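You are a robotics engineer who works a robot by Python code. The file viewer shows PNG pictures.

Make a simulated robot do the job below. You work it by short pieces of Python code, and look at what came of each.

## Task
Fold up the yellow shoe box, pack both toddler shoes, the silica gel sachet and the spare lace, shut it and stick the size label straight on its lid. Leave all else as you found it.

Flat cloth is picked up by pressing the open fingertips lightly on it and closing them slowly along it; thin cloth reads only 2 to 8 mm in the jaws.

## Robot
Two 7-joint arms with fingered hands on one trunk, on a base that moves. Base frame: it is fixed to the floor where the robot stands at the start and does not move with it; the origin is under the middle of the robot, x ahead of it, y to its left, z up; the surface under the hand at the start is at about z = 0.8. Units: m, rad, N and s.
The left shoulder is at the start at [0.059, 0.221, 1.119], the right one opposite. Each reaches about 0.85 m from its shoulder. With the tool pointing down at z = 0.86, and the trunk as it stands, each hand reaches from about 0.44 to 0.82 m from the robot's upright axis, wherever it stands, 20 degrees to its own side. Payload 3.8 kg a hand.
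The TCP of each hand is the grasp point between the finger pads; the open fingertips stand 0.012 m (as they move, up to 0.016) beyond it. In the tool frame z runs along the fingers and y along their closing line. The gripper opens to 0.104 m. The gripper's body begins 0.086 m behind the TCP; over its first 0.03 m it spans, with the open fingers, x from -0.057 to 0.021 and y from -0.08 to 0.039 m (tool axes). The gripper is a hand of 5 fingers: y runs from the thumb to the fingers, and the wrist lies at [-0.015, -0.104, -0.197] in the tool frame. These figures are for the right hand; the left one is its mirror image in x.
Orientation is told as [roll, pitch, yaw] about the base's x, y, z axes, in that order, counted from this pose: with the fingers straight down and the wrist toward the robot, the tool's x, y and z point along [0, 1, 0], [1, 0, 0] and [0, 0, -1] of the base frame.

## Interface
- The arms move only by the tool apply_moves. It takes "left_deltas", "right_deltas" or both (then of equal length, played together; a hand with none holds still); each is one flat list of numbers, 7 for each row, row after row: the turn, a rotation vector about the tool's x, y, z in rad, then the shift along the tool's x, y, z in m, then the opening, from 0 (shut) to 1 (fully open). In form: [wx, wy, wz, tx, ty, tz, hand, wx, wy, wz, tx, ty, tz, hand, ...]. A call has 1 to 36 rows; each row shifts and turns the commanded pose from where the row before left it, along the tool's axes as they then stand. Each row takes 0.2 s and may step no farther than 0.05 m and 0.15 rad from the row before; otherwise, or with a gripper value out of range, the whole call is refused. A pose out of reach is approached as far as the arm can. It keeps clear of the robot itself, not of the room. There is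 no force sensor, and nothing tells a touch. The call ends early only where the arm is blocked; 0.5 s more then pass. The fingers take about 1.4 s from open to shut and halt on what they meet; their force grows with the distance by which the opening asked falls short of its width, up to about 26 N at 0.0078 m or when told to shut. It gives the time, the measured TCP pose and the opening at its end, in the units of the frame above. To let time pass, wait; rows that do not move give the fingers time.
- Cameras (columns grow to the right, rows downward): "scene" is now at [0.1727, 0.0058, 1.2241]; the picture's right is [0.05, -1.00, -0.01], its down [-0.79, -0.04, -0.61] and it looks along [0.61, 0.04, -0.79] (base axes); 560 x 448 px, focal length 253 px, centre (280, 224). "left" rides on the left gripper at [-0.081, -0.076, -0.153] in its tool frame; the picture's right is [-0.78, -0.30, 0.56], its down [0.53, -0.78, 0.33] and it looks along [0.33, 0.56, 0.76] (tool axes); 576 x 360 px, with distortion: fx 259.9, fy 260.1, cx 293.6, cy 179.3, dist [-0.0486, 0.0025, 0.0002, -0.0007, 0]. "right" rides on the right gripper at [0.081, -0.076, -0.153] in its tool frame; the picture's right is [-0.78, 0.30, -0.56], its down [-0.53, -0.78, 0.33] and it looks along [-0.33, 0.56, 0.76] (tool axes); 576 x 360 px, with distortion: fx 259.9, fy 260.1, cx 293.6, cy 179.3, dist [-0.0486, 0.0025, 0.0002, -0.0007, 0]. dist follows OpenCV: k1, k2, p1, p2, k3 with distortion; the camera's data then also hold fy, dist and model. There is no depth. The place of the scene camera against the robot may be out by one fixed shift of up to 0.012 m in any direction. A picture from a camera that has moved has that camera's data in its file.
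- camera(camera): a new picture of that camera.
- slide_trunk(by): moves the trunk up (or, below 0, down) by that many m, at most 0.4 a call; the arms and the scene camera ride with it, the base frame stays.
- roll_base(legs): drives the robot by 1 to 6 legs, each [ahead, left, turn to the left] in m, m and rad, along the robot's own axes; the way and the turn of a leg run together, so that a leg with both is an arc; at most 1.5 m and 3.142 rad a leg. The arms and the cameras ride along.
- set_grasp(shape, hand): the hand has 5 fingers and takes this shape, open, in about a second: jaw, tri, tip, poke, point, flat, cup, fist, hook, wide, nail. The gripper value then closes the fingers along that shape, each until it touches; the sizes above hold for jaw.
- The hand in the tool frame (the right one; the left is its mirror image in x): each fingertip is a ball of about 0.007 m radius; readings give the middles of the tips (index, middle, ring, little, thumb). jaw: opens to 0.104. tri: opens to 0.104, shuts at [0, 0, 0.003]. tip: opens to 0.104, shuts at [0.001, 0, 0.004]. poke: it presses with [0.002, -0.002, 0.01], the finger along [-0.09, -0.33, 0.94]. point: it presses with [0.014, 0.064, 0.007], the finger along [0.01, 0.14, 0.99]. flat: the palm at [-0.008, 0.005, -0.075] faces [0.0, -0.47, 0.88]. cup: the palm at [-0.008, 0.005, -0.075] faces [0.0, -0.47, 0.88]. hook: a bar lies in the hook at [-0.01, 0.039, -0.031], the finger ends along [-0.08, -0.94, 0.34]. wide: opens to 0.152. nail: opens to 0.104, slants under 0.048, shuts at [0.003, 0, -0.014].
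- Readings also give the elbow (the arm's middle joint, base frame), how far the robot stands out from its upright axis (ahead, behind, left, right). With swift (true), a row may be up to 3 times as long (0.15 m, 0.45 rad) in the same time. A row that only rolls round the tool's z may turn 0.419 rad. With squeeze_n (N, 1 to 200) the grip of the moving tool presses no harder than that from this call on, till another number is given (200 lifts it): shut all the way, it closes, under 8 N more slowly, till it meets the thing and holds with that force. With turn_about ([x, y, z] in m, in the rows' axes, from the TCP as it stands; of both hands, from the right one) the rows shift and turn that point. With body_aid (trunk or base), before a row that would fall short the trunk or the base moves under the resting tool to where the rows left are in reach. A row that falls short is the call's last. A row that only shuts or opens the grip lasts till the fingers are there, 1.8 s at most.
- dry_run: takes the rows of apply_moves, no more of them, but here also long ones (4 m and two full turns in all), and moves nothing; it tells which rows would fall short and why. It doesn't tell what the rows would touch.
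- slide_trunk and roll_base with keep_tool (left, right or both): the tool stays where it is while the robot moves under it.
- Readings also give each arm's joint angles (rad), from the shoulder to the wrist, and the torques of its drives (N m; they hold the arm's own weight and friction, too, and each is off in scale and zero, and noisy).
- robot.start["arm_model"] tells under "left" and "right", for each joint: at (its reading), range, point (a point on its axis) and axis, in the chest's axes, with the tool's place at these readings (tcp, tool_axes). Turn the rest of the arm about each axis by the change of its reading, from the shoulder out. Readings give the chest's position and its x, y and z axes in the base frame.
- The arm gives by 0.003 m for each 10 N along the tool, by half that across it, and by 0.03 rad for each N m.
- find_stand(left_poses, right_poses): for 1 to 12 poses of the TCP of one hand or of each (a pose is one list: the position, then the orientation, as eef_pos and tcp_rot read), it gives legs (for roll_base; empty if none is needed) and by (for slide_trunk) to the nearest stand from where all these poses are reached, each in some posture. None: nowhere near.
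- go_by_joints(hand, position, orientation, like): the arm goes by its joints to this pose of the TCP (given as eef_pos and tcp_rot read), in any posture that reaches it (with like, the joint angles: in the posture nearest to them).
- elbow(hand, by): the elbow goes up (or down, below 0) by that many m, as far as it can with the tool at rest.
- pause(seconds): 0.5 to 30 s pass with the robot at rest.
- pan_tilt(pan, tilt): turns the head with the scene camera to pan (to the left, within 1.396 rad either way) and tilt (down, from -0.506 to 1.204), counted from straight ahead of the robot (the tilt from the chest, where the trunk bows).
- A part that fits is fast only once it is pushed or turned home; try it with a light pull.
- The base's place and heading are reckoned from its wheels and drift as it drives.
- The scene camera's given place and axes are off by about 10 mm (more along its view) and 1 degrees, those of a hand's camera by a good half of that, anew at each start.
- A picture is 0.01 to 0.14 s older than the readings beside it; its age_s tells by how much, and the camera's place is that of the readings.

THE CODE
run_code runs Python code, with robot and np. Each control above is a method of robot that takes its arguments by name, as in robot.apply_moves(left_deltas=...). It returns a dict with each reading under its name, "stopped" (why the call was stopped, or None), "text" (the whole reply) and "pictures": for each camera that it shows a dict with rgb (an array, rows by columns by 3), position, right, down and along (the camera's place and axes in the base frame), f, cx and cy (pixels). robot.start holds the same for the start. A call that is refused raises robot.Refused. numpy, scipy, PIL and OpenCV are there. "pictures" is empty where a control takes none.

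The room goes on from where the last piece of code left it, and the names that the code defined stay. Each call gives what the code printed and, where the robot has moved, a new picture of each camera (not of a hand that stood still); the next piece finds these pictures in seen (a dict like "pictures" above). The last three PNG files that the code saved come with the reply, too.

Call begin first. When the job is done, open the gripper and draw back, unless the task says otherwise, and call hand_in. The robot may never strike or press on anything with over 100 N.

Request:
begin()

```text
The code runs in /workdir/runs/start0.
time: 0.0
left_eef_pos: [0.4425, 0.3248, 1.0321]
left_tcp_rot: [0.0, 0.0, 0.0]
left_finger_gap: 0.1037
left_shape: jaw
left_fingertips: [[-0.0057, 0.058, 0.0024], [0.011, 0.0585, 0.0037], [0.0282, 0.0601, -0.0007], [0.0436, 0.056, -0.0189], [-0.0009, -0.0593, 0.0018]]
left_joint angles: [0.59, 1.044, 0.162, 2.25, 1.105, -1.813, 0.517]
left_joint torques: [8.05, 6.86, 5.01, 1.2, -0.35, 0.71, -0.03]
left_elbow: [0.1434, 0.4748, 1.001]
right_eef_pos: [0.6005, -0.0104, 1.0301]
right_tcp_rot: [-0.001, 0.001, 0.001]
right_finger_gap: 0.1034
right_shape: jaw
right_fingertips: [[0.0054, 0.0585, 0.003], [-0.0115, 0.0589, 0.0042], [-0.0278, 0.0593, 0.0006], [-0.0425, 0.057, -0.0192], [-0.0005, -0.0599, 0.002]]
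right_joint angles: [1.698, 0.353, -1.204, 1.52, -2.217, 1.611, -2.108]
right_joint torques: [17.12, -0.29, 8.07, 1.25, -0.72, -0.45, -0.1]
right_elbow: [0.3467, -0.2919, 1.1183]
trunk travel left (down, up): [-0.2, 0.256]
robot x, y, heading: [0.0018, -0.0015, 0.003]
stands out: [0.677, 0.316, 0.555, 0.37]
chest position: [0.0206, 0.0, 1.1241]
chest axes: [[0.9851, 0.0, -0.1722], [0.0, 1.0, -0.0001], [0.1722, 0.0001, 0.9851]]
head pan, tilt: [0.054, 0.737]
at 0 s; pictures: scene, right, left
```

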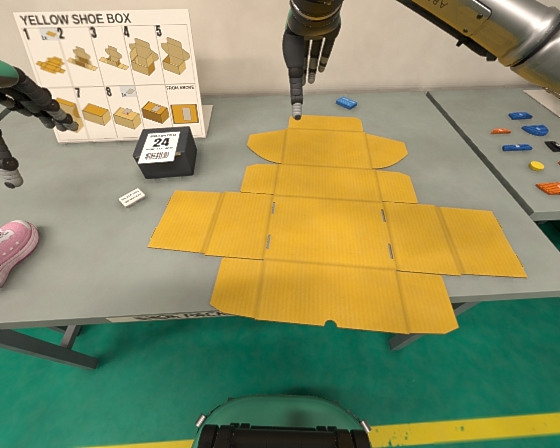

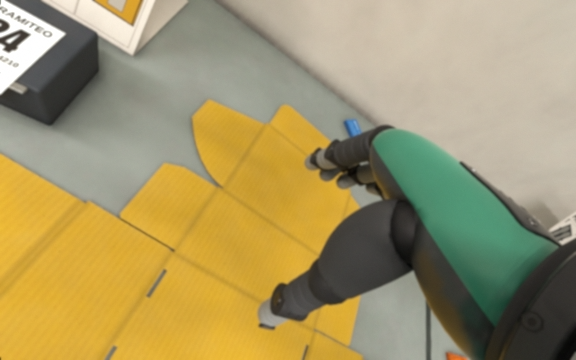

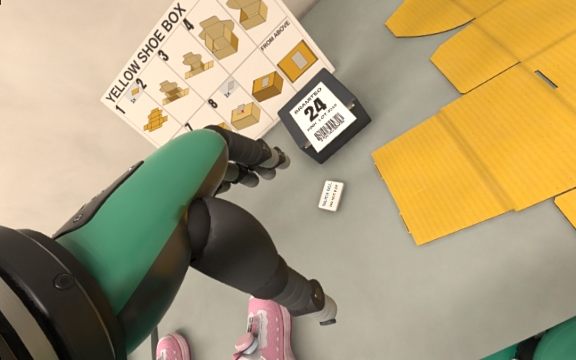

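```python
import numpy as np, cv2, time
from PIL import Image
print(robot.start.keys())
for k,v in robot.start['pictures'].items():
    print(k,{a:(b if a!='rgb' else b.shape) for a,b in v.items()})
print(robot.start['arm_model'])
print([m for m in dir(robot) if not m.startswith('_')])
def save(img,name,s=2,box=None):
    if isinstance(img,dict): img=img['rgb']
    if box is not None: img=img[box[1]:box[3],box[0]:box[2]]
    Image.fromarray(cv2.resize(np.ascontiguousarray(img),None,fx=s,fy=s,interpolation=cv2.INTER_CUBIC)).save(name)
save(robot.start['pictures']['scene'],'a.png',5,(0,0,230,160))
save(robot.start['pictures']['scene'],'b.png',3,(130,100,560,350))
```

```text
dict_keys(['stopped', 'text', 'time', 'left_eef_pos', 'left_tcp_rot', 'left_finger_gap', 'left_shape', 'left_fingertips', 'left_joint angles', 'left_joint torques', 'left_elbow', 'right_eef_pos', 'right_tcp_rot', 'right_finger_gap', 'right_shape', 'right_fingertips', 'right_joint angles', 'right_joint torques', 'right_elbow', 'trunk travel left (down, up)', 'robot x, y, heading', 'stands out', 'chest position', 'chest axes', 'head pan, tilt', 'pictures', 'arm_model'])
scene {'position': array([0.1727, 0.0058, 1.2241]), 'right': array([ 0.0541, -0.9985, -0.0094]), 'down': array([-0.7879, -0.0369, -0.6147]), 'along': array([ 0.6134,  0.0406, -0.7887]), 'f': 252.6, 'cx': 280.0, 'cy': 224.0, 'age_s': 0.033, 'rgb': (448, 560, 3)}
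right {'position': array([0.5252, 0.07  , 1.1816]), 'right': array([ 0.2962, -0.7765,  0.5561]), 'down': array([-0.7774, -0.5343, -0.3321]), 'along': array([ 0.555 , -0.334 , -0.7619]), 'f': 259.9, 'cx': 293.6, 'cy': 179.3, 'fy': 260.1, 'dist': array([-0.0486,  0.0025,  0.0002, -0.0007,  0.    ]), 'model': 'radial', 'age_s': 0.047, 'rgb': (360, 576, 3)}
left {'position': array([0.3662, 0.2426, 1.184 ]), 'right': array([-0.2965, -0.7753, -0.5576]), 'down': array([-0.777 ,  0.5353, -0.3311]), 'along': array([ 0.5553,  0.3352, -0.7612]), 'f': 259.9, 'cx': 293.6, 'cy': 179.3, 'fy': 260.1, 'dist': array([-0.0486,  0.0025,  0.0002, -0.0007,  0.    ]), 'model': 'radial', 'age_s': 0.034, 'rgb': (360, 576, 3)}
{'left': {'at': [0.58992, 1.04283, 0.16197, 2.25043, 1.1041, -1.81322, 0.51714], 'range': [[-1.15192, 2.96706], [-0.40143, 2.56563], [-2.56563, 2.56563], [0.03491, 2.51327], [-2.86234, 2.86234], [-2.00713, 2.00713], [-3.00197, 3.00197]], 'point': [[0.0396, 0.152, 0.0002], [0.0396, 0.221, 0.0002], [0.0642, 0.2967, -0.0364], [0.1435, 0.4757, -0.1023], [0.2058, 0.4467, -0.0177], [0.2953, 0.3397, 0.1564], [0.3355, 0.3397, 0.1188]], 'axis': [[0.0, -1.0, -0.0001], [0.8308, 0.0, 0.5565], [-0.2803, -0.8639, 0.4184], [0.6085, -0.4971, -0.6186], [-0.4013, 0.4798, -0.7802], [-0.3377, -0.8693, -0.3609], [-0.7302, 0.0, 0.6832]], 'slides': [False, False, False, False, False, False, False], 'tcp': [0.4321, 0.3247, -0.02], 'tool_axes': [[-0.0001, 1.0, -0.0001], [0.9851, 0.0001, 0.172], [0.172, -0.0001, -0.9851]]}, 'right': {'at': [1.69873, 0.35168, -1.20498, 1.52053, -2.21587, 1.61164, -2.10818], 'range': [[-1.15192, 2.96706], [-0.40143, 2.56563], [-2.56563, 2.56563], [0.03491, 2.51327], [-2.86234, 2.86234], [-2.00713, 2.00713], [-3.00197, 3.00197]], 'point': [[0.0397, -0.1522, 0.0002], [0.0397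, -0.2212, 0.0002], [0.1212, -0.2514, 0.0107], [0.3196, -0.2959, 0.047], [0.3803, -0.2173, 0.0921], [0.4516, -0.0259, 0.1816], [0.4917, -0.0259, 0.144]], 'axis': [[0.0, -1.0, -0.0001], [0.1279, 0.0001, -0.9918], [0.9311, -0.3445, 0.12], [-0.2416, -0.3359, 0.9104], [0.3197, 0.8582, 0.4016], [-0.5868, 0.5121, -0.6273], [0.7303, 0.0001, -0.6831]], 'slides': [False, False, False, False, False, False, False], 'tcp': [0.5884, -0.0108, 0.0053], 'tool_axes': [[0.0, 1.0, 0.0001], [0.9851, 0.0, 0.1721], [0.1721, 0.0001, -0.9851]]}}
['Refused', 'start']
at 0 s; pictures: a.png, b.png
```

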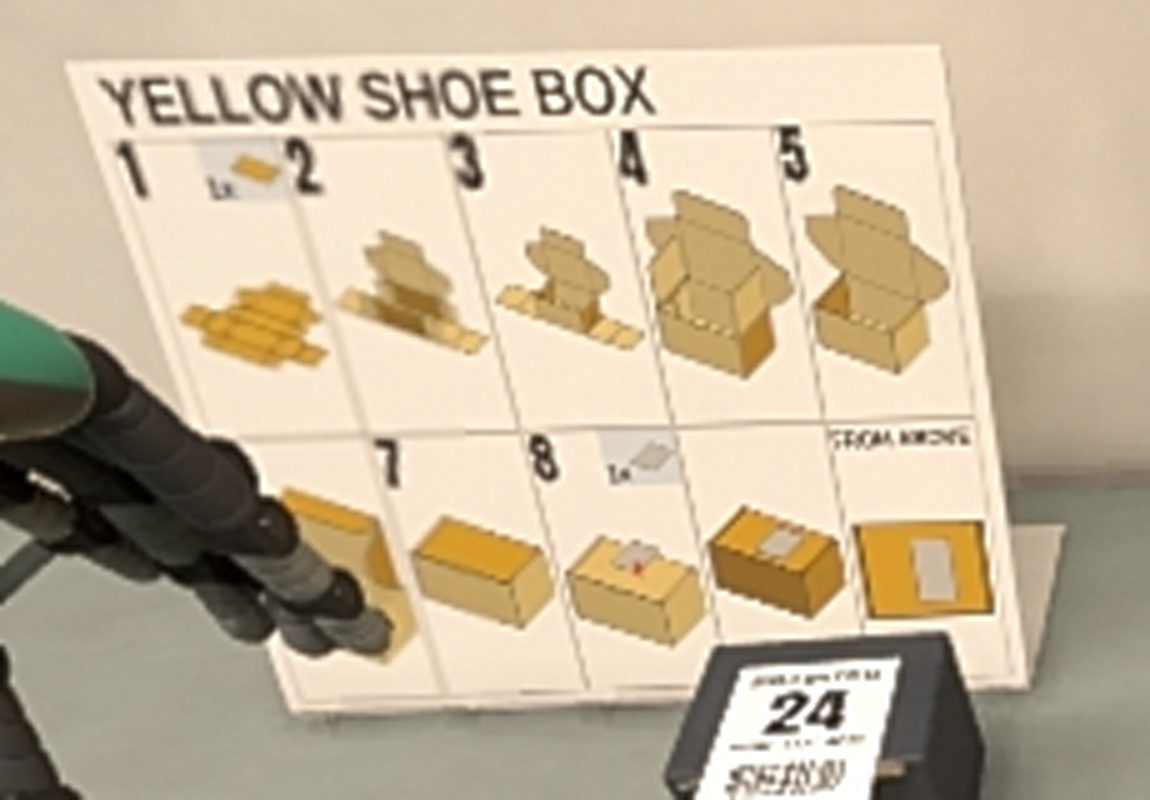

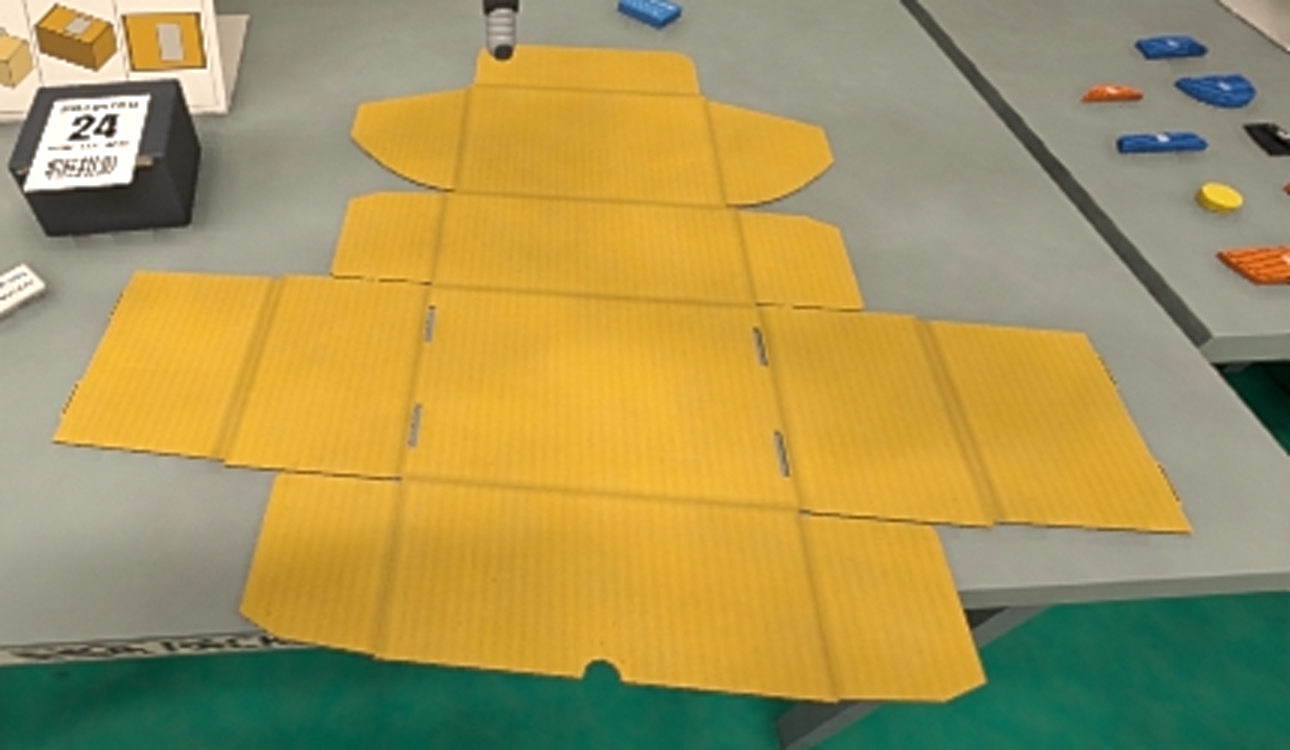

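```python
r=robot.pan_tilt(pan=0.75,tilt=0.7)
print(r['text'])
P1=r['pictures'].get('scene') or robot.camera(camera='scene')['pictures']['scene']
save(P1,'a.png',2)
r=robot.pan_tilt(pan=-0.6,tilt=0.7)
P2=r['pictures'].get('scene') or robot.camera(camera='scene')['pictures']['scene']
save(P2,'b.png',2)
r=robot.pan_tilt(pan=0.4,tilt=0.4)
P3=r['pictures'].get('scene') or robot.camera(camera='scene')['pictures']['scene']
save(P3,'c.png',2)
```

```text
time: 1.5
left_eef_pos: [0.4425, 0.3248, 1.0322]
left_tcp_rot: [0.0, 0.0, 0.0]
left_finger_gap: 0.1037
left_shape: jaw
left_fingertips: [[-0.0057, 0.058, 0.0024], [0.011, 0.0585, 0.0037], [0.0282, 0.0601, -0.0007], [0.0436, 0.056, -0.0189], [-0.0009, -0.0593, 0.0018]]
left_joint angles: [0.59, 1.044, 0.162, 2.25, 1.105, -1.813, 0.517]
left_joint torques: [8.13, 6.95, 5.12, 1.42, -0.31, 0.75, 0.0]
left_elbow: [0.1434, 0.4748, 1.001]
right_eef_pos: [0.6005, -0.0104, 1.0301]
right_tcp_rot: [-0.001, 0.001, 0.001]
right_finger_gap: 0.1034
right_shape: jaw
right_fingertips: [[0.0054, 0.0585, 0.003], [-0.0115, 0.0589, 0.0042], [-0.0278, 0.0593, 0.0006], [-0.0425, 0.057, -0.0192], [-0.0005, -0.0599, 0.002]]
right_joint angles: [1.698, 0.353, -1.204, 1.52, -2.217, 1.611, -2.108]
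right_joint torques: [17.15, -0.37, 8.15, 1.33, -0.73, -0.43, -0.07]
right_elbow: [0.3467, -0.2919, 1.1183]
trunk travel left (down, up): [-0.2, 0.256]
robot x, y, heading: [0.0018, -0.0015, 0.003]
stands out: [0.677, 0.316, 0.555, 0.37]
chest position: [0.0205, 0.0, 1.1241]
chest axes: [[0.9851, 0.0, -0.1722], [0.0, 1.0, -0.0001], [0.1722, 0.0001, 0.9851]]
head pan, tilt: [0.752, 0.7]
at 5 s; pictures: scene, a.png, b.png, c.png
```

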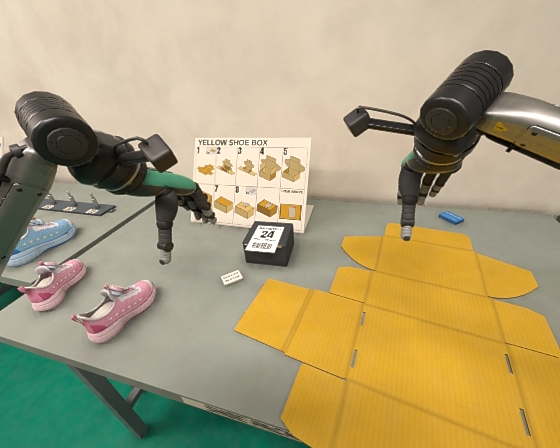

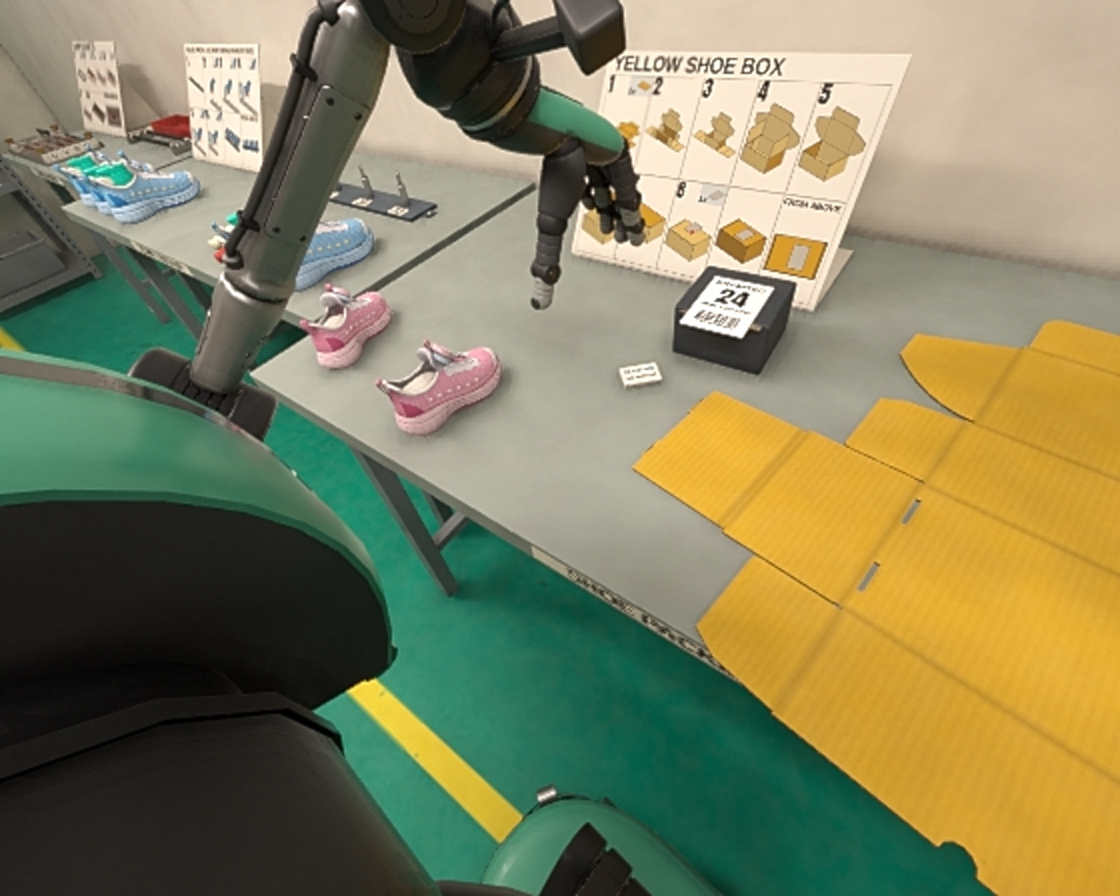

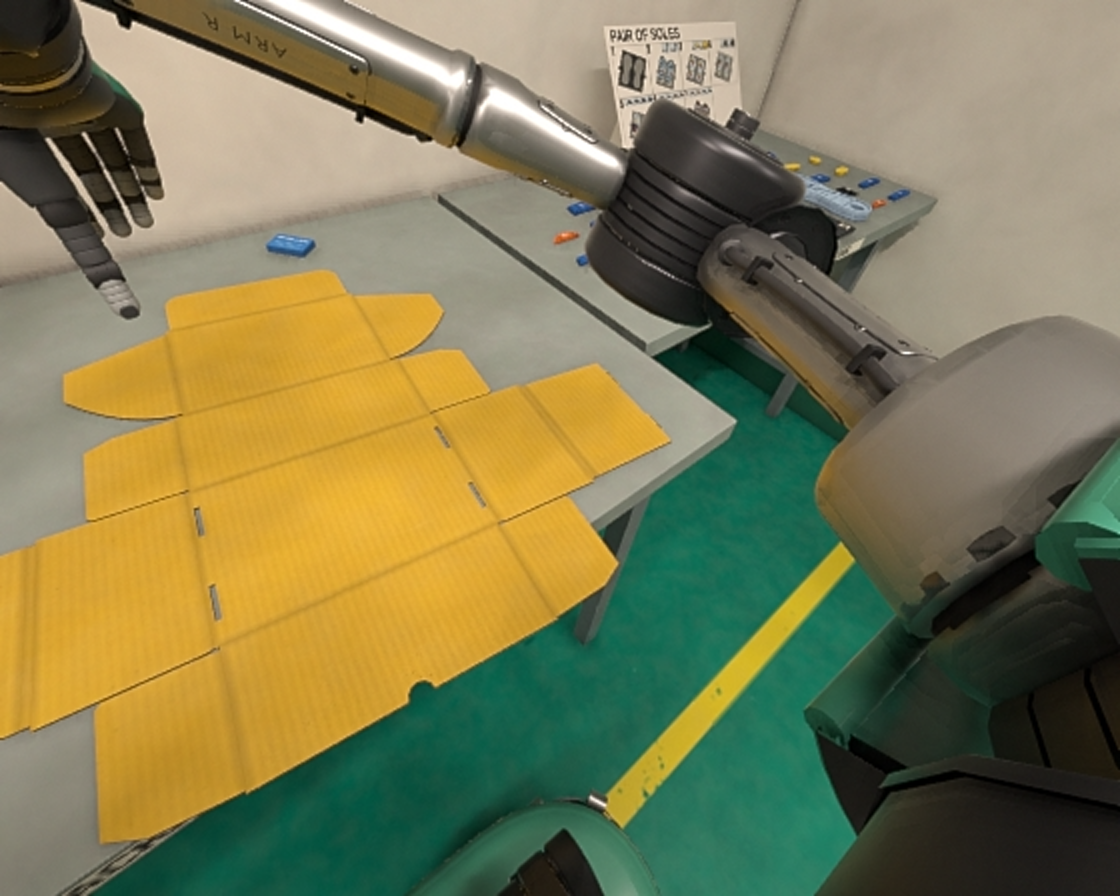

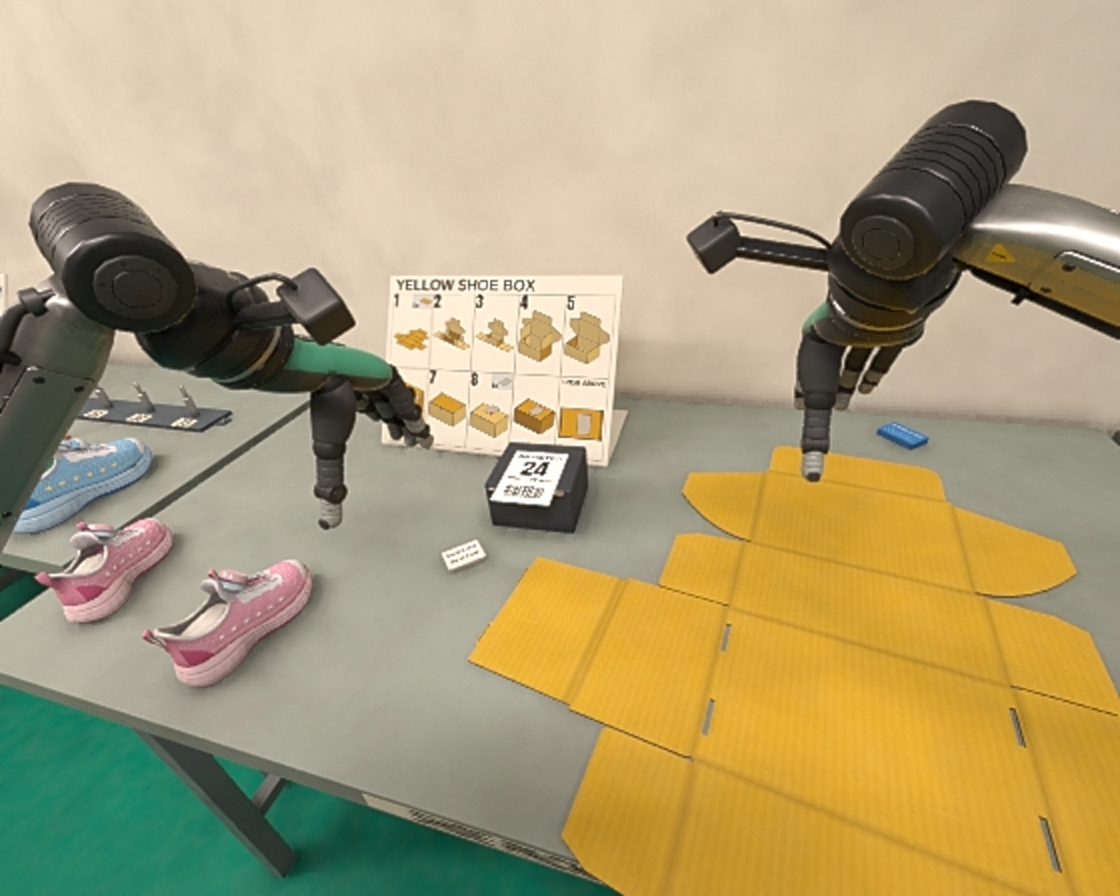

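```python
lib = r'''
import numpy as np, cv2
from PIL import Image
from scipy.spatial.transform import Rotation as Rot, Slerp
R0=np.array([[0,1,0],[1,0,0],[0,0,-1]],float).T
def rpy2R(r): return Rot.from_euler('xyz',r).as_matrix()@R0
def R2rpy(R): return Rot.from_matrix(R@R0.T).as_euler('xyz')
def Rx(a): return Rot.from_euler('x',a,degrees=True).as_matrix()
def Ry(a): return Rot.from_euler('y',a,degrees=True).as_matrix()
def Rz(a): return Rot.from_euler('z',a,degrees=True).as_matrix()
def A(*a): return np.array(a,float)
def unit(v): v=np.array(v,float); return v/np.linalg.norm(v)
def camR(P): return np.array([P['right'],P['down'],P['along']]).T
def K(P): return np.array([[P['f'],0,P['cx']],[0,P.get('fy',P['f']),P['cy']],[0,0,1]])
def D(P): return np.array(P.get('dist',np.zeros(5)),float)
def proj(P,X):
    X=np.atleast_2d(np.array(X,float))
    Xc=(X-P['position'])@camR(P)
    uv,_=cv2.projectPoints(Xc,np.zeros(3),np.zeros(3),K(P),D(P))
    uv=uv.reshape(-1,2); uv[Xc[:,2]<0.01]=-9999
    return uv
def ray(P,uv):
    n=cv2.undistortPoints(np.array(uv,float).reshape(-1,1,2),K(P),D(P)).reshape(-1,2)
    d=np.c_[n,np.ones(len(n))]@camR(P).T
    return d/np.linalg.norm(d,axis=1,keepdims=True)
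def onz(P,uv,z):
    d=ray(P,uv); t=(z-P['position'][2])/d[:,2]
    return np.squeeze(P['position']+d*t[:,None])
def tri(obs):
    Aa=np.zeros((3,3)); b=np.zeros(3)
    for P,uv in obs:
        d=ray(P,uv)[0]; M=np.eye(3)-np.outer(d,d); Aa+=M; b+=M@P['position']
    X=np.linalg.solve(Aa,b)
    return X,[float(np.linalg.norm(proj(P,X)[0]-uv)) for P,uv in obs]
def save(img,name,s=2,box=None):
    if isinstance(img,dict): img=img['rgb']
    if box is not None: img=img[box[1]:box[3],box[0]:box[2]]
    Image.fromarray(cv2.resize(np.ascontiguousarray(img),None,fx=s,fy=s,interpolation=cv2.INTER_CUBIC)).save(name)
def ortho(P,z,xr,yr,res=0.001,grid=0.05):
    xs=np.arange(xr[1],xr[0],-res); ys=np.arange(yr[1],yr[0],-res)
    X,Y=np.meshgrid(xs,ys,indexing='ij')
    uv=proj(P,np.c_[X.ravel(),Y.ravel(),np.full(X.size,z)]).astype(np.float32)
    im=cv2.remap(P['rgb'],uv[:,0].reshape(X.shape),uv[:,1].reshape(X.shape),cv2.INTER_CUBIC)
    if grid:
        ov=im.copy()
        for x in np.arange(np.ceil(xr[0]/grid)*grid,xr[1],grid):
            r=int(round((xr[1]-x)/res)); cv2.line(ov,(0,r),(im.shape[1],r),(0,0,255),1); cv2.putText(im,'%.2f'%x,(0,r-2),0,0.4,(255,0,0),1); cv2.putText(ov,'%.2f'%x,(0,r-2),0,0.4,(255,0,0),1)
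        for y in np.arange(np.ceil(yr[0]/grid)*grid,yr[1],grid):
            c=int(round((yr[1]-y)/res)); cv2.line(ov,(c,0),(c,im.shape[0]),(0,0,255),1); cv2.putText(im,'%.2f'%y,(c+1,10),0,0.4,(255,0,0),1); cv2.putText(ov,'%.2f'%y,(c+1,10),0,0.4,(255,0,0),1)
        im=cv2.addWeighted(im,0.75,ov,0.25,0)
    return im
'''
open('/workdir/lib1.py','w').write(lib); exec(lib)
S0=robot.start['pictures']['scene']; L0=robot.start['pictures']['left']; RR0=robot.start['pictures']['right']
save(ortho(S0,0.8,(0.25,1.1),(-0.55,0.6)),'a.png',1)
save(ortho(RR0,0.8,(0.25,1.1),(-0.55,0.6)),'b.png',1)
save(ortho(L0,0.8,(0.25,1.1),(-0.35,0.8)),'c.png',1)
```

```text
at 5 s; pictures: a.png, b.png, c.png
```

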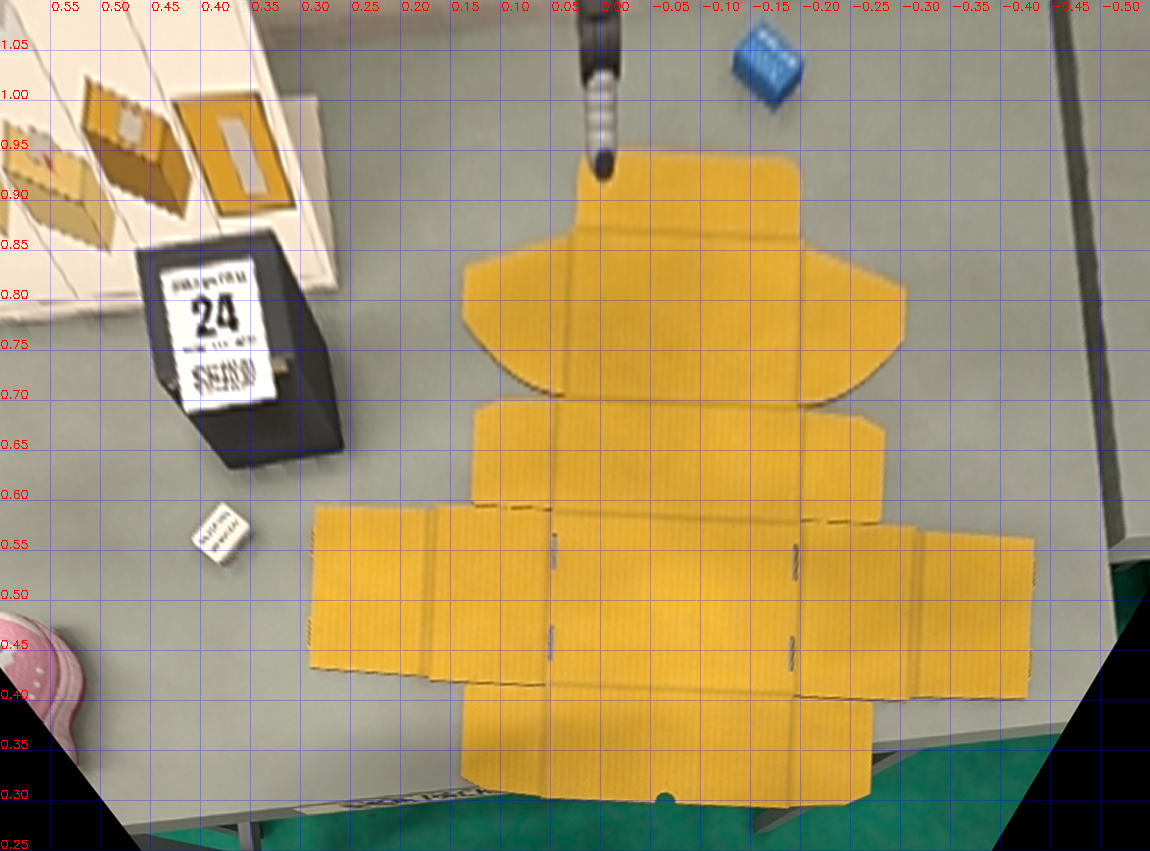

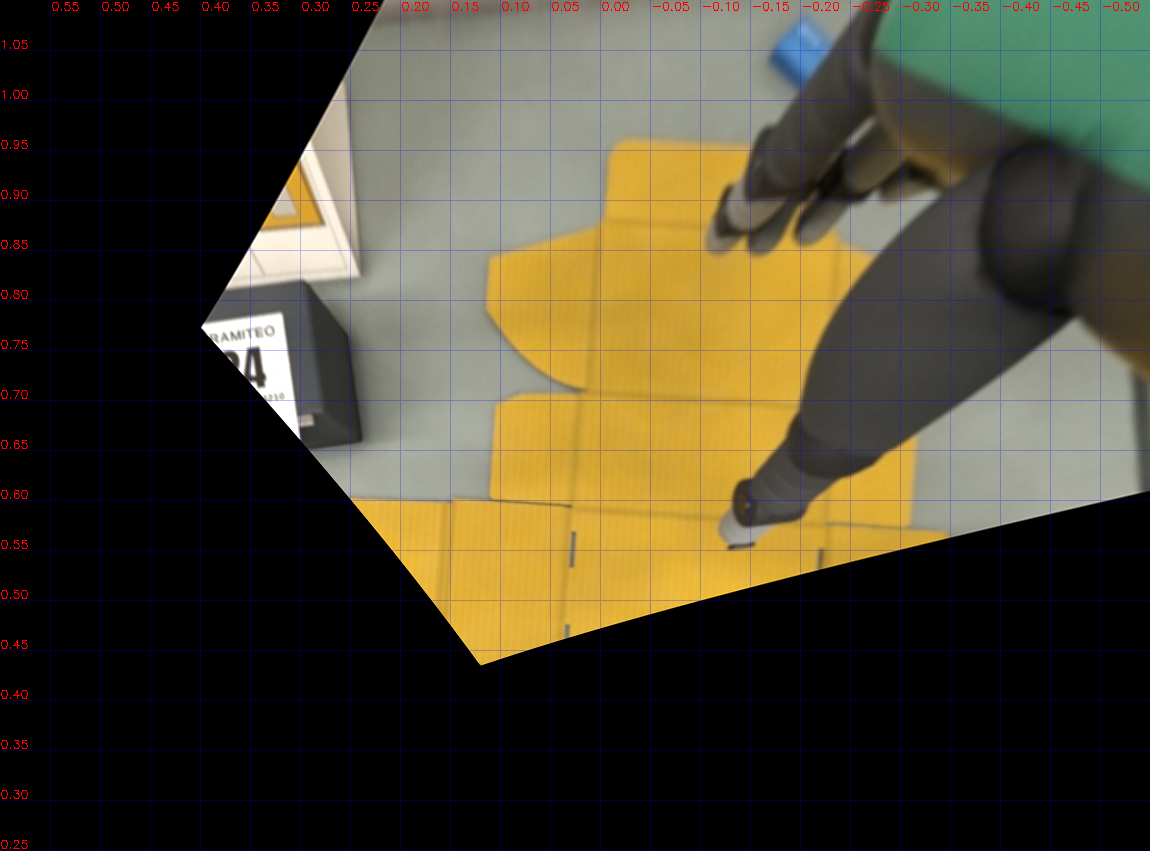

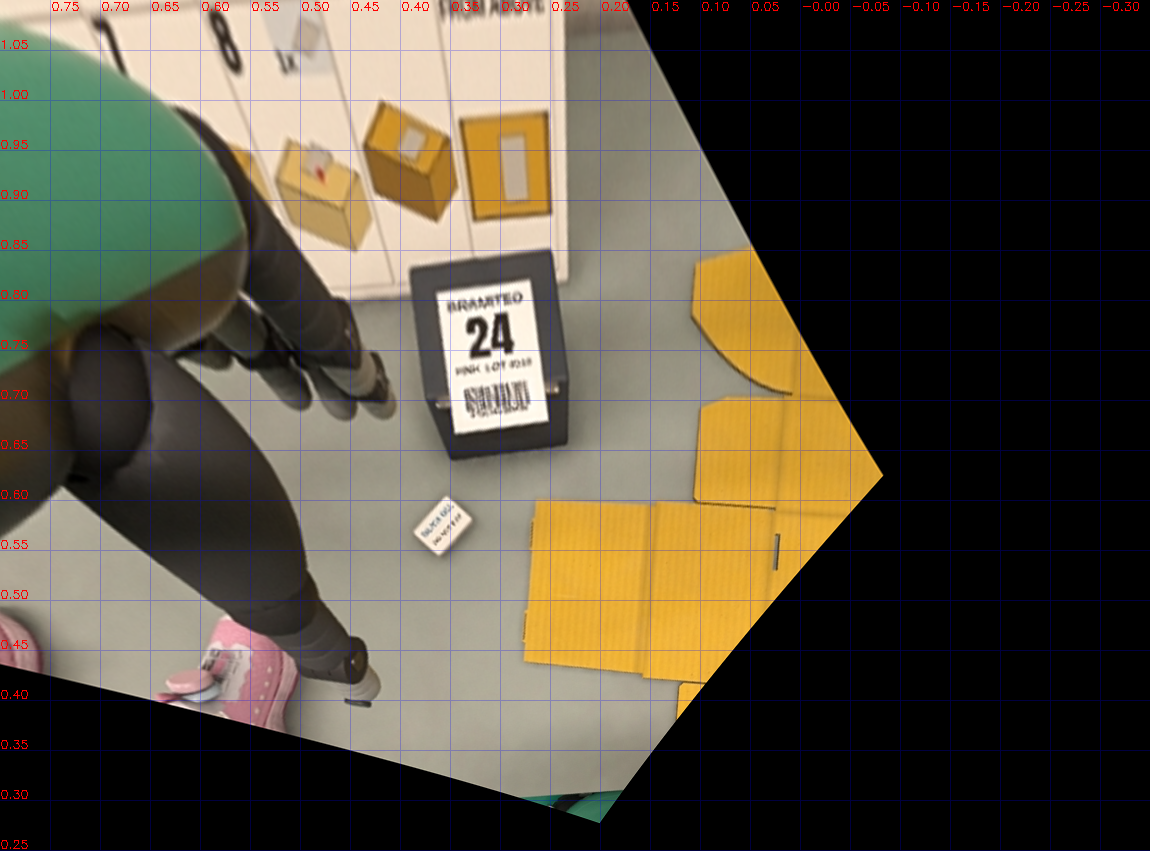

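```python
lib2 = r'''
ST={}      # last readings
CMD={}     # commanded pose (pos,R,grip)
def upd(r):
    for k,v in r.items():
        if k not in('pictures',): ST[k]=v
    return r
def pose(h): return np.array(ST[h+'_eef_pos'],float), rpy2R(ST[h+'_tcp_rot'])
GR={'left':1.0,'right':1.0}
def show():
    for h in('left','right'):
        print(h,np.round(ST[h+'_eef_pos'],4),np.round(np.degrees(ST[h+'_tcp_rot']),1),'gap',ST[h+'_finger_gap'],ST[h+'_shape'],'q',np.round(ST[h+'_joint angles'],2),'elb',np.round(ST[h+'_elbow'],2))
    print('t',ST['time'],'stopped',ST['stopped'],'base',ST['robot x, y, heading'],'trunk',ST['trunk travel left (down, up)'])
def nsteps(a,b,ds,da):
    ang=np.linalg.norm(Rot.from_matrix(a[1].T@b[1]).as_rotvec())
    return max(1,int(np.ceil(max(np.linalg.norm(b[0]-a[0])/ds,ang/da)-1e-6)))
def interp(a,b,t):
    rv=Rot.from_matrix(a[1].T@b[1]).as_rotvec()
    return (a[0]+(b[0]-a[0])*t, a[1]@Rot.from_rotvec(rv*t).as_matrix(), a[2]+(b[2]-a[2])*t)
def rows(seq):
    out=[]
    for a,b in zip(seq[:-1],seq[1:]):
        out.append(list(Rot.from_matrix(a[1].T@b[1]).as_rotvec())+list(a[1].T@(b[0]-a[0]))+[float(np.clip(b[2],0,1))])
    return out
def fill(h,w,prev):
    p=prev[0] if w[0] is None else np.array(w[0],float)
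    R=prev[1] if len(w)<2 or w[1] is None else np.array(w[1],float)
    g=prev[2] if len(w)<3 or w[2] is None else w[2]
    return (p,R,g)
def plan(left=None,right=None,ds=0.03,da=0.12):
    W={h:w for h,w in(('left',left),('right',right)) if w is not None}
    n=max(len(w) for w in W.values())
    seq={h:[pose(h)+(GR[h],)] for h in W}
    for i in range(n):
        tg={h:(fill(h,W[h][i],seq[h][-1]) if i<len(W[h]) else seq[h][-1]) for h in W}
        m=max(nsteps(seq[h][-1],tg[h],ds,da) for h in W)
        for h in W:
            a=seq[h][-1]
            for k in range(1,m+1): seq[h].append(interp(a,tg[h],k/m))
    return seq
def mv(left=None,right=None,ds=0.03,da=0.12,quiet=False,**kw):
    seq=plan(left,right,ds,da)
    rw={h:rows(s) for h,s in seq.items()}
    n=len(next(iter(rw.values())))
    for i in range(0,n,36):
        if i>0:
            rw2={h:rows([pose(h)+(GR[h],)]+seq[h][i+1:i+37]) for h in seq}
        else: rw2={h:rw[h][:36] for h in seq}
        r=upd(robot.apply_moves(**{h+'_deltas':[float(x) for row in rw2[h] for x in row] for h in seq},**kw))
        for h in seq: GR[h]=seq[h][min(i+36,n)][2]
        if r['stopped']: print('STOPPED',r['stopped']); break
    for h in seq:
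        p,R=pose(h); e=p-seq[h][-1][0]; ea=np.degrees(Rot.from_matrix(R@seq[h][-1][1].T).as_rotvec())
        if not quiet: print(h,'at',np.round(p,4),'err mm',np.round(e*1000,1),'deg',np.round(ea,1),'gap',ST[h+'_finger_gap'])
    return r
def dry(left=None,right=None):
    seq=plan(left,right,3.0,3.0)
    r=robot.dry_run(**{h+'_deltas':[float(x) for row in rows(s) for x in row] for h,s in seq.items()})
    print(r['text']); return r
def cam(c): return robot.camera(camera=c)['pictures'][c]
def gbj(h,p,R,like=None):
    kw={} if like is None else {'like':[float(x) for x in like]}
    r=upd(robot.go_by_joints(hand=h,position=[float(x) for x in p],orientation=[float(x) for x in R2rpy(R)],**kw))
    pp,RR=pose(h); print(h,'gbj at',np.round(pp,4),'q',np.round(ST[h+'_joint angles'],2),r['stopped']); return r
CAMT={'left':(A(-0.081,-0.076,-0.153),np.array([[-0.78,-0.30,0.56],[0.53,-0.78,0.33],[0.33,0.56,0.76]]).T),
      'right':(A(0.081,-0.076,-0.153),np.array([[-0.78,0.30,-0.56],[-0.53,-0.78,0.33],[-0.33,0.56,0.76]]).T)}
def look_pose(h,cp,target,up=(0,0,1)):
    al=unit(np.array(target)-cp); rt=unit(np.cross(al,up)); dn=np.cross(al,rt)
    Rc=np.array([rt,dn,al]).T
    R=Rc@CAMT[h][1].T
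    U,_,Vt=np.linalg.svd(R); R=U@Vt
    return np.array(cp)-R@CAMT[h][0],R
'''
open('/workdir/lib2.py','w').write(lib2); exec(lib2)
upd(r); show()
for h in('left','right'):
    P=robot.start['pictures'][h]; p=np.array(robot.start[h+'_eef_pos']); R=rpy2R(robot.start[h+'_tcp_rot'])
    print(h,R.T@(P['position']-p),R.T@camR(P))
    CAMT[h]=(R.T@(P['position']-p),R.T@camR(P))
# look at the card
p,R=pose('left')
Rn=Rz(-25)@Ry(-25)@R0
dry(left=[(A(0.62,0.46,1.06),Rn)])
```

```text
left [0.4425 0.3248 1.0322] [0. 0. 0.] gap 0.1037 jaw q [ 0.59  1.04  0.16  2.25  1.1  -1.81  0.52] elb [0.14 0.47 1.  ]
right [ 0.6005 -0.0104  1.0301] [-0.1  0.1  0.1] gap 0.1034 jaw q [ 1.7   0.35 -1.2   1.52 -2.22  1.61 -2.11] elb [ 0.35 -0.29  1.12]
t 5.0 stopped None base [0.0018, -0.0015, 0.003] trunk [-0.2, 0.256]
left [-0.0822 -0.0763 -0.1519] [[-0.7753  0.5353  0.3352]
 [-0.2965 -0.777   0.5553]
 [ 0.5576  0.3311  0.7612]]
right [ 0.08032379 -0.07537102 -0.1515051 ] [[-0.77735182 -0.53318919 -0.33379332]
 [ 0.2948671  -0.77760142  0.55542735]
 [-0.55561807  0.33341112  0.76167913]]
every row is in reach
left fingertips at the last pose, as now bent (base frame): [[0.666, 0.432, 1.081], [0.675, 0.447, 1.081], [0.681, 0.462, 1.085], [0.678, 0.481, 1.101], [0.572, 0.482, 1.033]]
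at 5 s; pictures: scene
```

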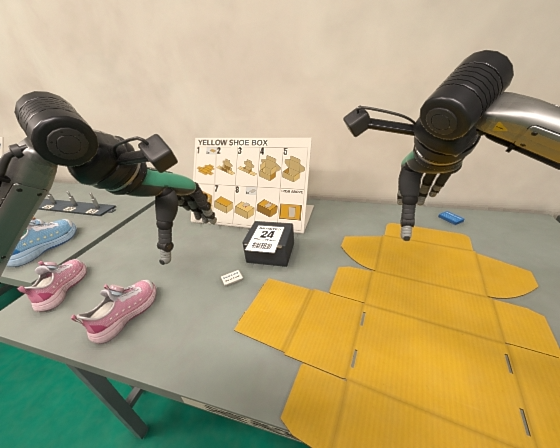

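```python
Rn=Rz(-12)@Ry(-20)@R0
r=mv(left=[(A(0.66,0.50,1.0),Rn)])
show()
P=r['pictures']['left']; save(P,'a.png',2.5)
```

```text
left at [0.6591 0.499  1.0016] err mm [-0.9 -1.   1.6] deg [-0.2 -0.  -0.3] gap 0.1037
left [0.6591 0.499  1.0016] [ -0.2 -20.1 -12.2] gap 0.1037 jaw q [ 1.01  0.87 -0.07  1.16  1.16 -1.18 -0.49] elb [0.22 0.44 1.01]
right [ 0.6003 -0.0103  1.0301] [-0.1  0.1  0.1] gap 0.1034 jaw q [ 1.7   0.35 -1.21  1.52 -2.22  1.61 -2.11] elb [ 0.34 -0.3   1.12]
t 7.6 stopped None base [0.0018, -0.0015, 0.003] trunk [-0.2, 0.256]
Traceback (most recent call last):
  File "code5", line 5, in <module>
    P=r['pictures']['left']; save(P,'a.png',2.5)
      ~~~~~~~~~~~~~^^^^^^^^
KeyError: 'left'
at 8 s; pictures: scene, left
```

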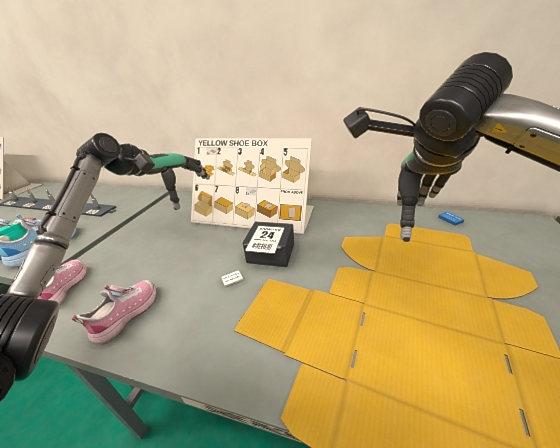

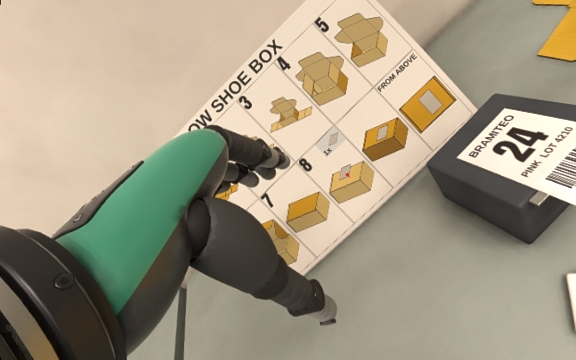

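```python
P=seen['left']
def rotsave(P,name,ang,s=3,box=None):
    im=P['rgb']; im=cv2.resize(im,None,fx=s,fy=s,interpolation=cv2.INTER_CUBIC)
    c=(box[0]*s,box[1]*s); M=cv2.getRotationMatrix2D(c,ang,1); M[:,2]+=np.array([box[2]*s/2,box[3]*s/2])-c
    Image.fromarray(cv2.warpAffine(im,M,(box[2]*s,box[3]*s))).save(name)
rotsave(P,'a.png',-42,4,(350,130,280,240))
r=mv(left=[(A(0.68,0.62,1.02),Rz(-2)@Ry(-20)@R0)])
P=cam('left'); rotsave(P,'b.png',-42,4,(350,130,320,260))
```

```text
left at [0.6808 0.621  1.0176] err mm [ 0.8  1.  -2.4] deg [0.  0.2 0.2] gap 0.1037
at 9 s; pictures: scene, left, a.png, b.png
```

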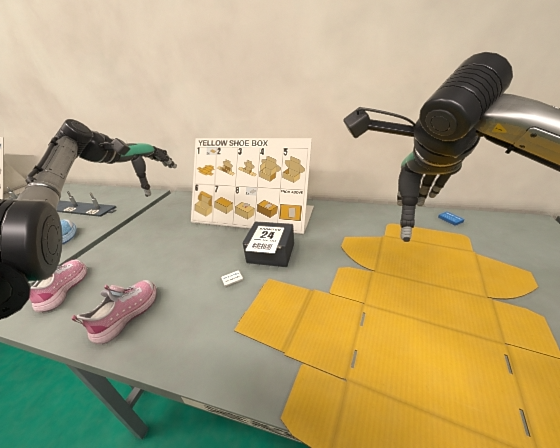

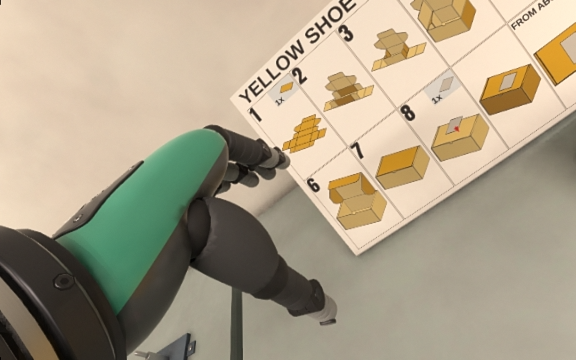

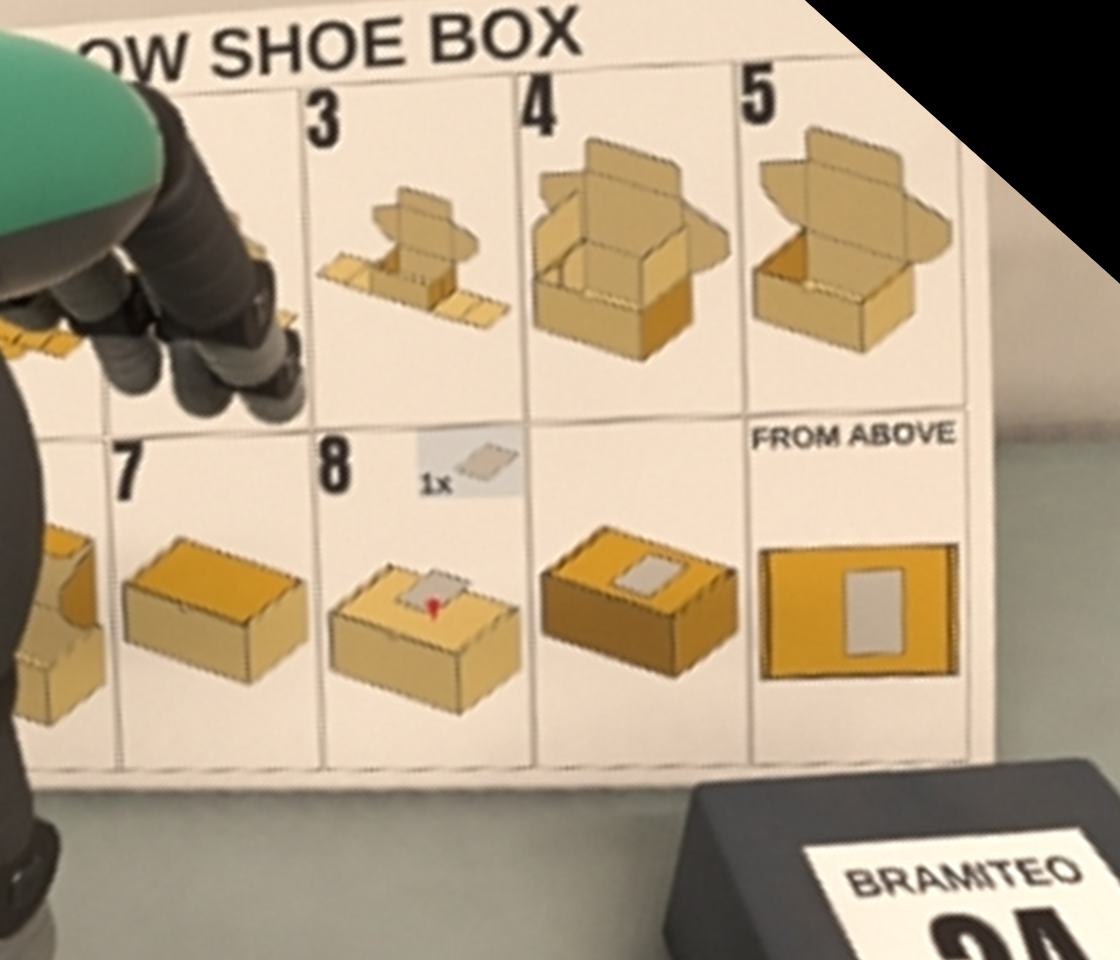

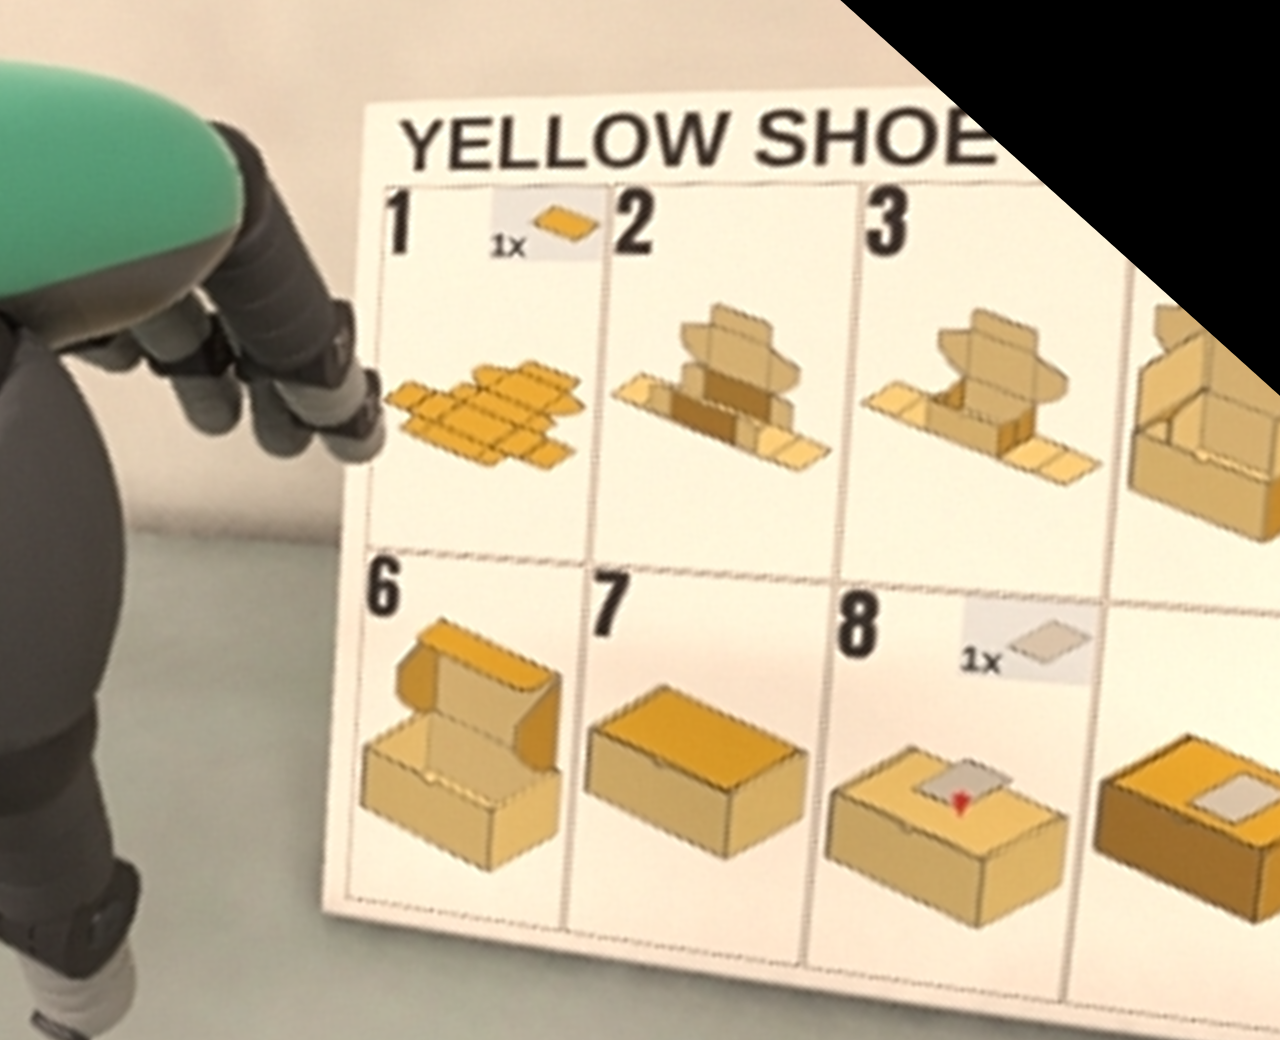

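```python
CAL=[]
def snap(c):
    P=cam(c); P=dict(P); P['cam']=c; P['st']=dict(ST); return P
for c in('left','right','scene'):
    P=dict(robot.start['pictures'][c]); P['cam']=c; P['st']={k:v for k,v in robot.start.items() if k!='pictures'}; CAL.append(P)
mv(left=[(A(0.5,0.40,1.04),R0)],right=[(A(0.50,-0.30,1.02),R0)])
CAL.append(snap('right'))
upd(robot.pan_tilt(pan=0.0,tilt=0.8)); CAL.append(snap('scene'))
mv(left=[(A(0.42,0.16,1.0),R0)]); CAL.append(snap('left'))
mv(left=[(A(0.50,0.10,0.98),Rz(-40)@R0)]); CAL.append(snap('left'))
mv(left=[(A(0.55,0.15,0.98),Rz(-70)@Ry(15)@R0)]); CAL.append(snap('left'))
mv(left=[(A(0.70,0.12,0.96),Rz(-20)@Ry(10)@R0)]); CAL.append(snap('left'))
mv(left=[(A(0.48,0.36,1.02),Rz(-10)@R0)]); CAL.append(snap('left'))
show()
def sheet(Ps,name,cols=3,s=1):
    ims=[cv2.resize(P['rgb'] if isinstance(P,dict) else P,(int(576*s),int(360*s))) for P in Ps]
    while len(ims)%cols: ims.append(np.zeros_like(ims[0]))
    Image.fromarray(np.vstack([np.hstack(ims[i:i+cols]) for i in range(0,len(ims),cols)])).save(name)
sheet(CAL[3:],'a.png',3,0.8)
```

```text
left at [0.4974 0.3982 1.0413] err mm [-2.6 -1.8  1.3] deg [ 0.1 -0.  -0. ] gap 0.1037
right at [ 0.4975 -0.3011  1.0168] err mm [-2.5 -1.1 -3.2] deg [-0.1  0.1  0.1] gap 0.1034
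left at [0.4215 0.1615 0.998 ] err mm [ 1.5  1.5 -2. ] deg [0.1 0.  0. ] gap 0.1037
left at [0.5019 0.1022 0.978 ] err mm [ 1.9  2.2 -2. ] deg [-0.1 -0.3  0.1] gap 0.1037
left at [0.5509 0.1477 0.9798] err mm [ 0.9 -2.3 -0.2] deg [ 0.1  0.5 -0.3] gap 0.1037
left at [0.7003 0.1191 0.9626] err mm [ 0.3 -0.9  2.6] deg [ 0.3 -0.2  0.3] gap 0.1037
left at [0.4792 0.3608 1.0168] err mm [-0.8  0.8 -3.2] deg [-0.3 -0.3 -0.2] gap 0.1037
left [0.4792 0.3608 1.0168] [ -0.2  -0.3 -10.2] gap 0.1037 jaw q [ 0.98  1.6  -0.54  2.04  1.53 -1.18  0.31] elb [0.08 0.51 1.13]
right [ 0.4978 -0.3012  1.0164] [-0.1  0.2  0.1] gap 0.1034 jaw q [ 1.47  1.37 -0.98  2.1  -1.87  1.38 -2.43] elb [ 0.14 -0.5   1.11]
t 24.6 stopped None base [0.0018, -0.0015, 0.003] trunk [-0.2, 0.256]
at 25 s; pictures: scene, right, left, a.png
```

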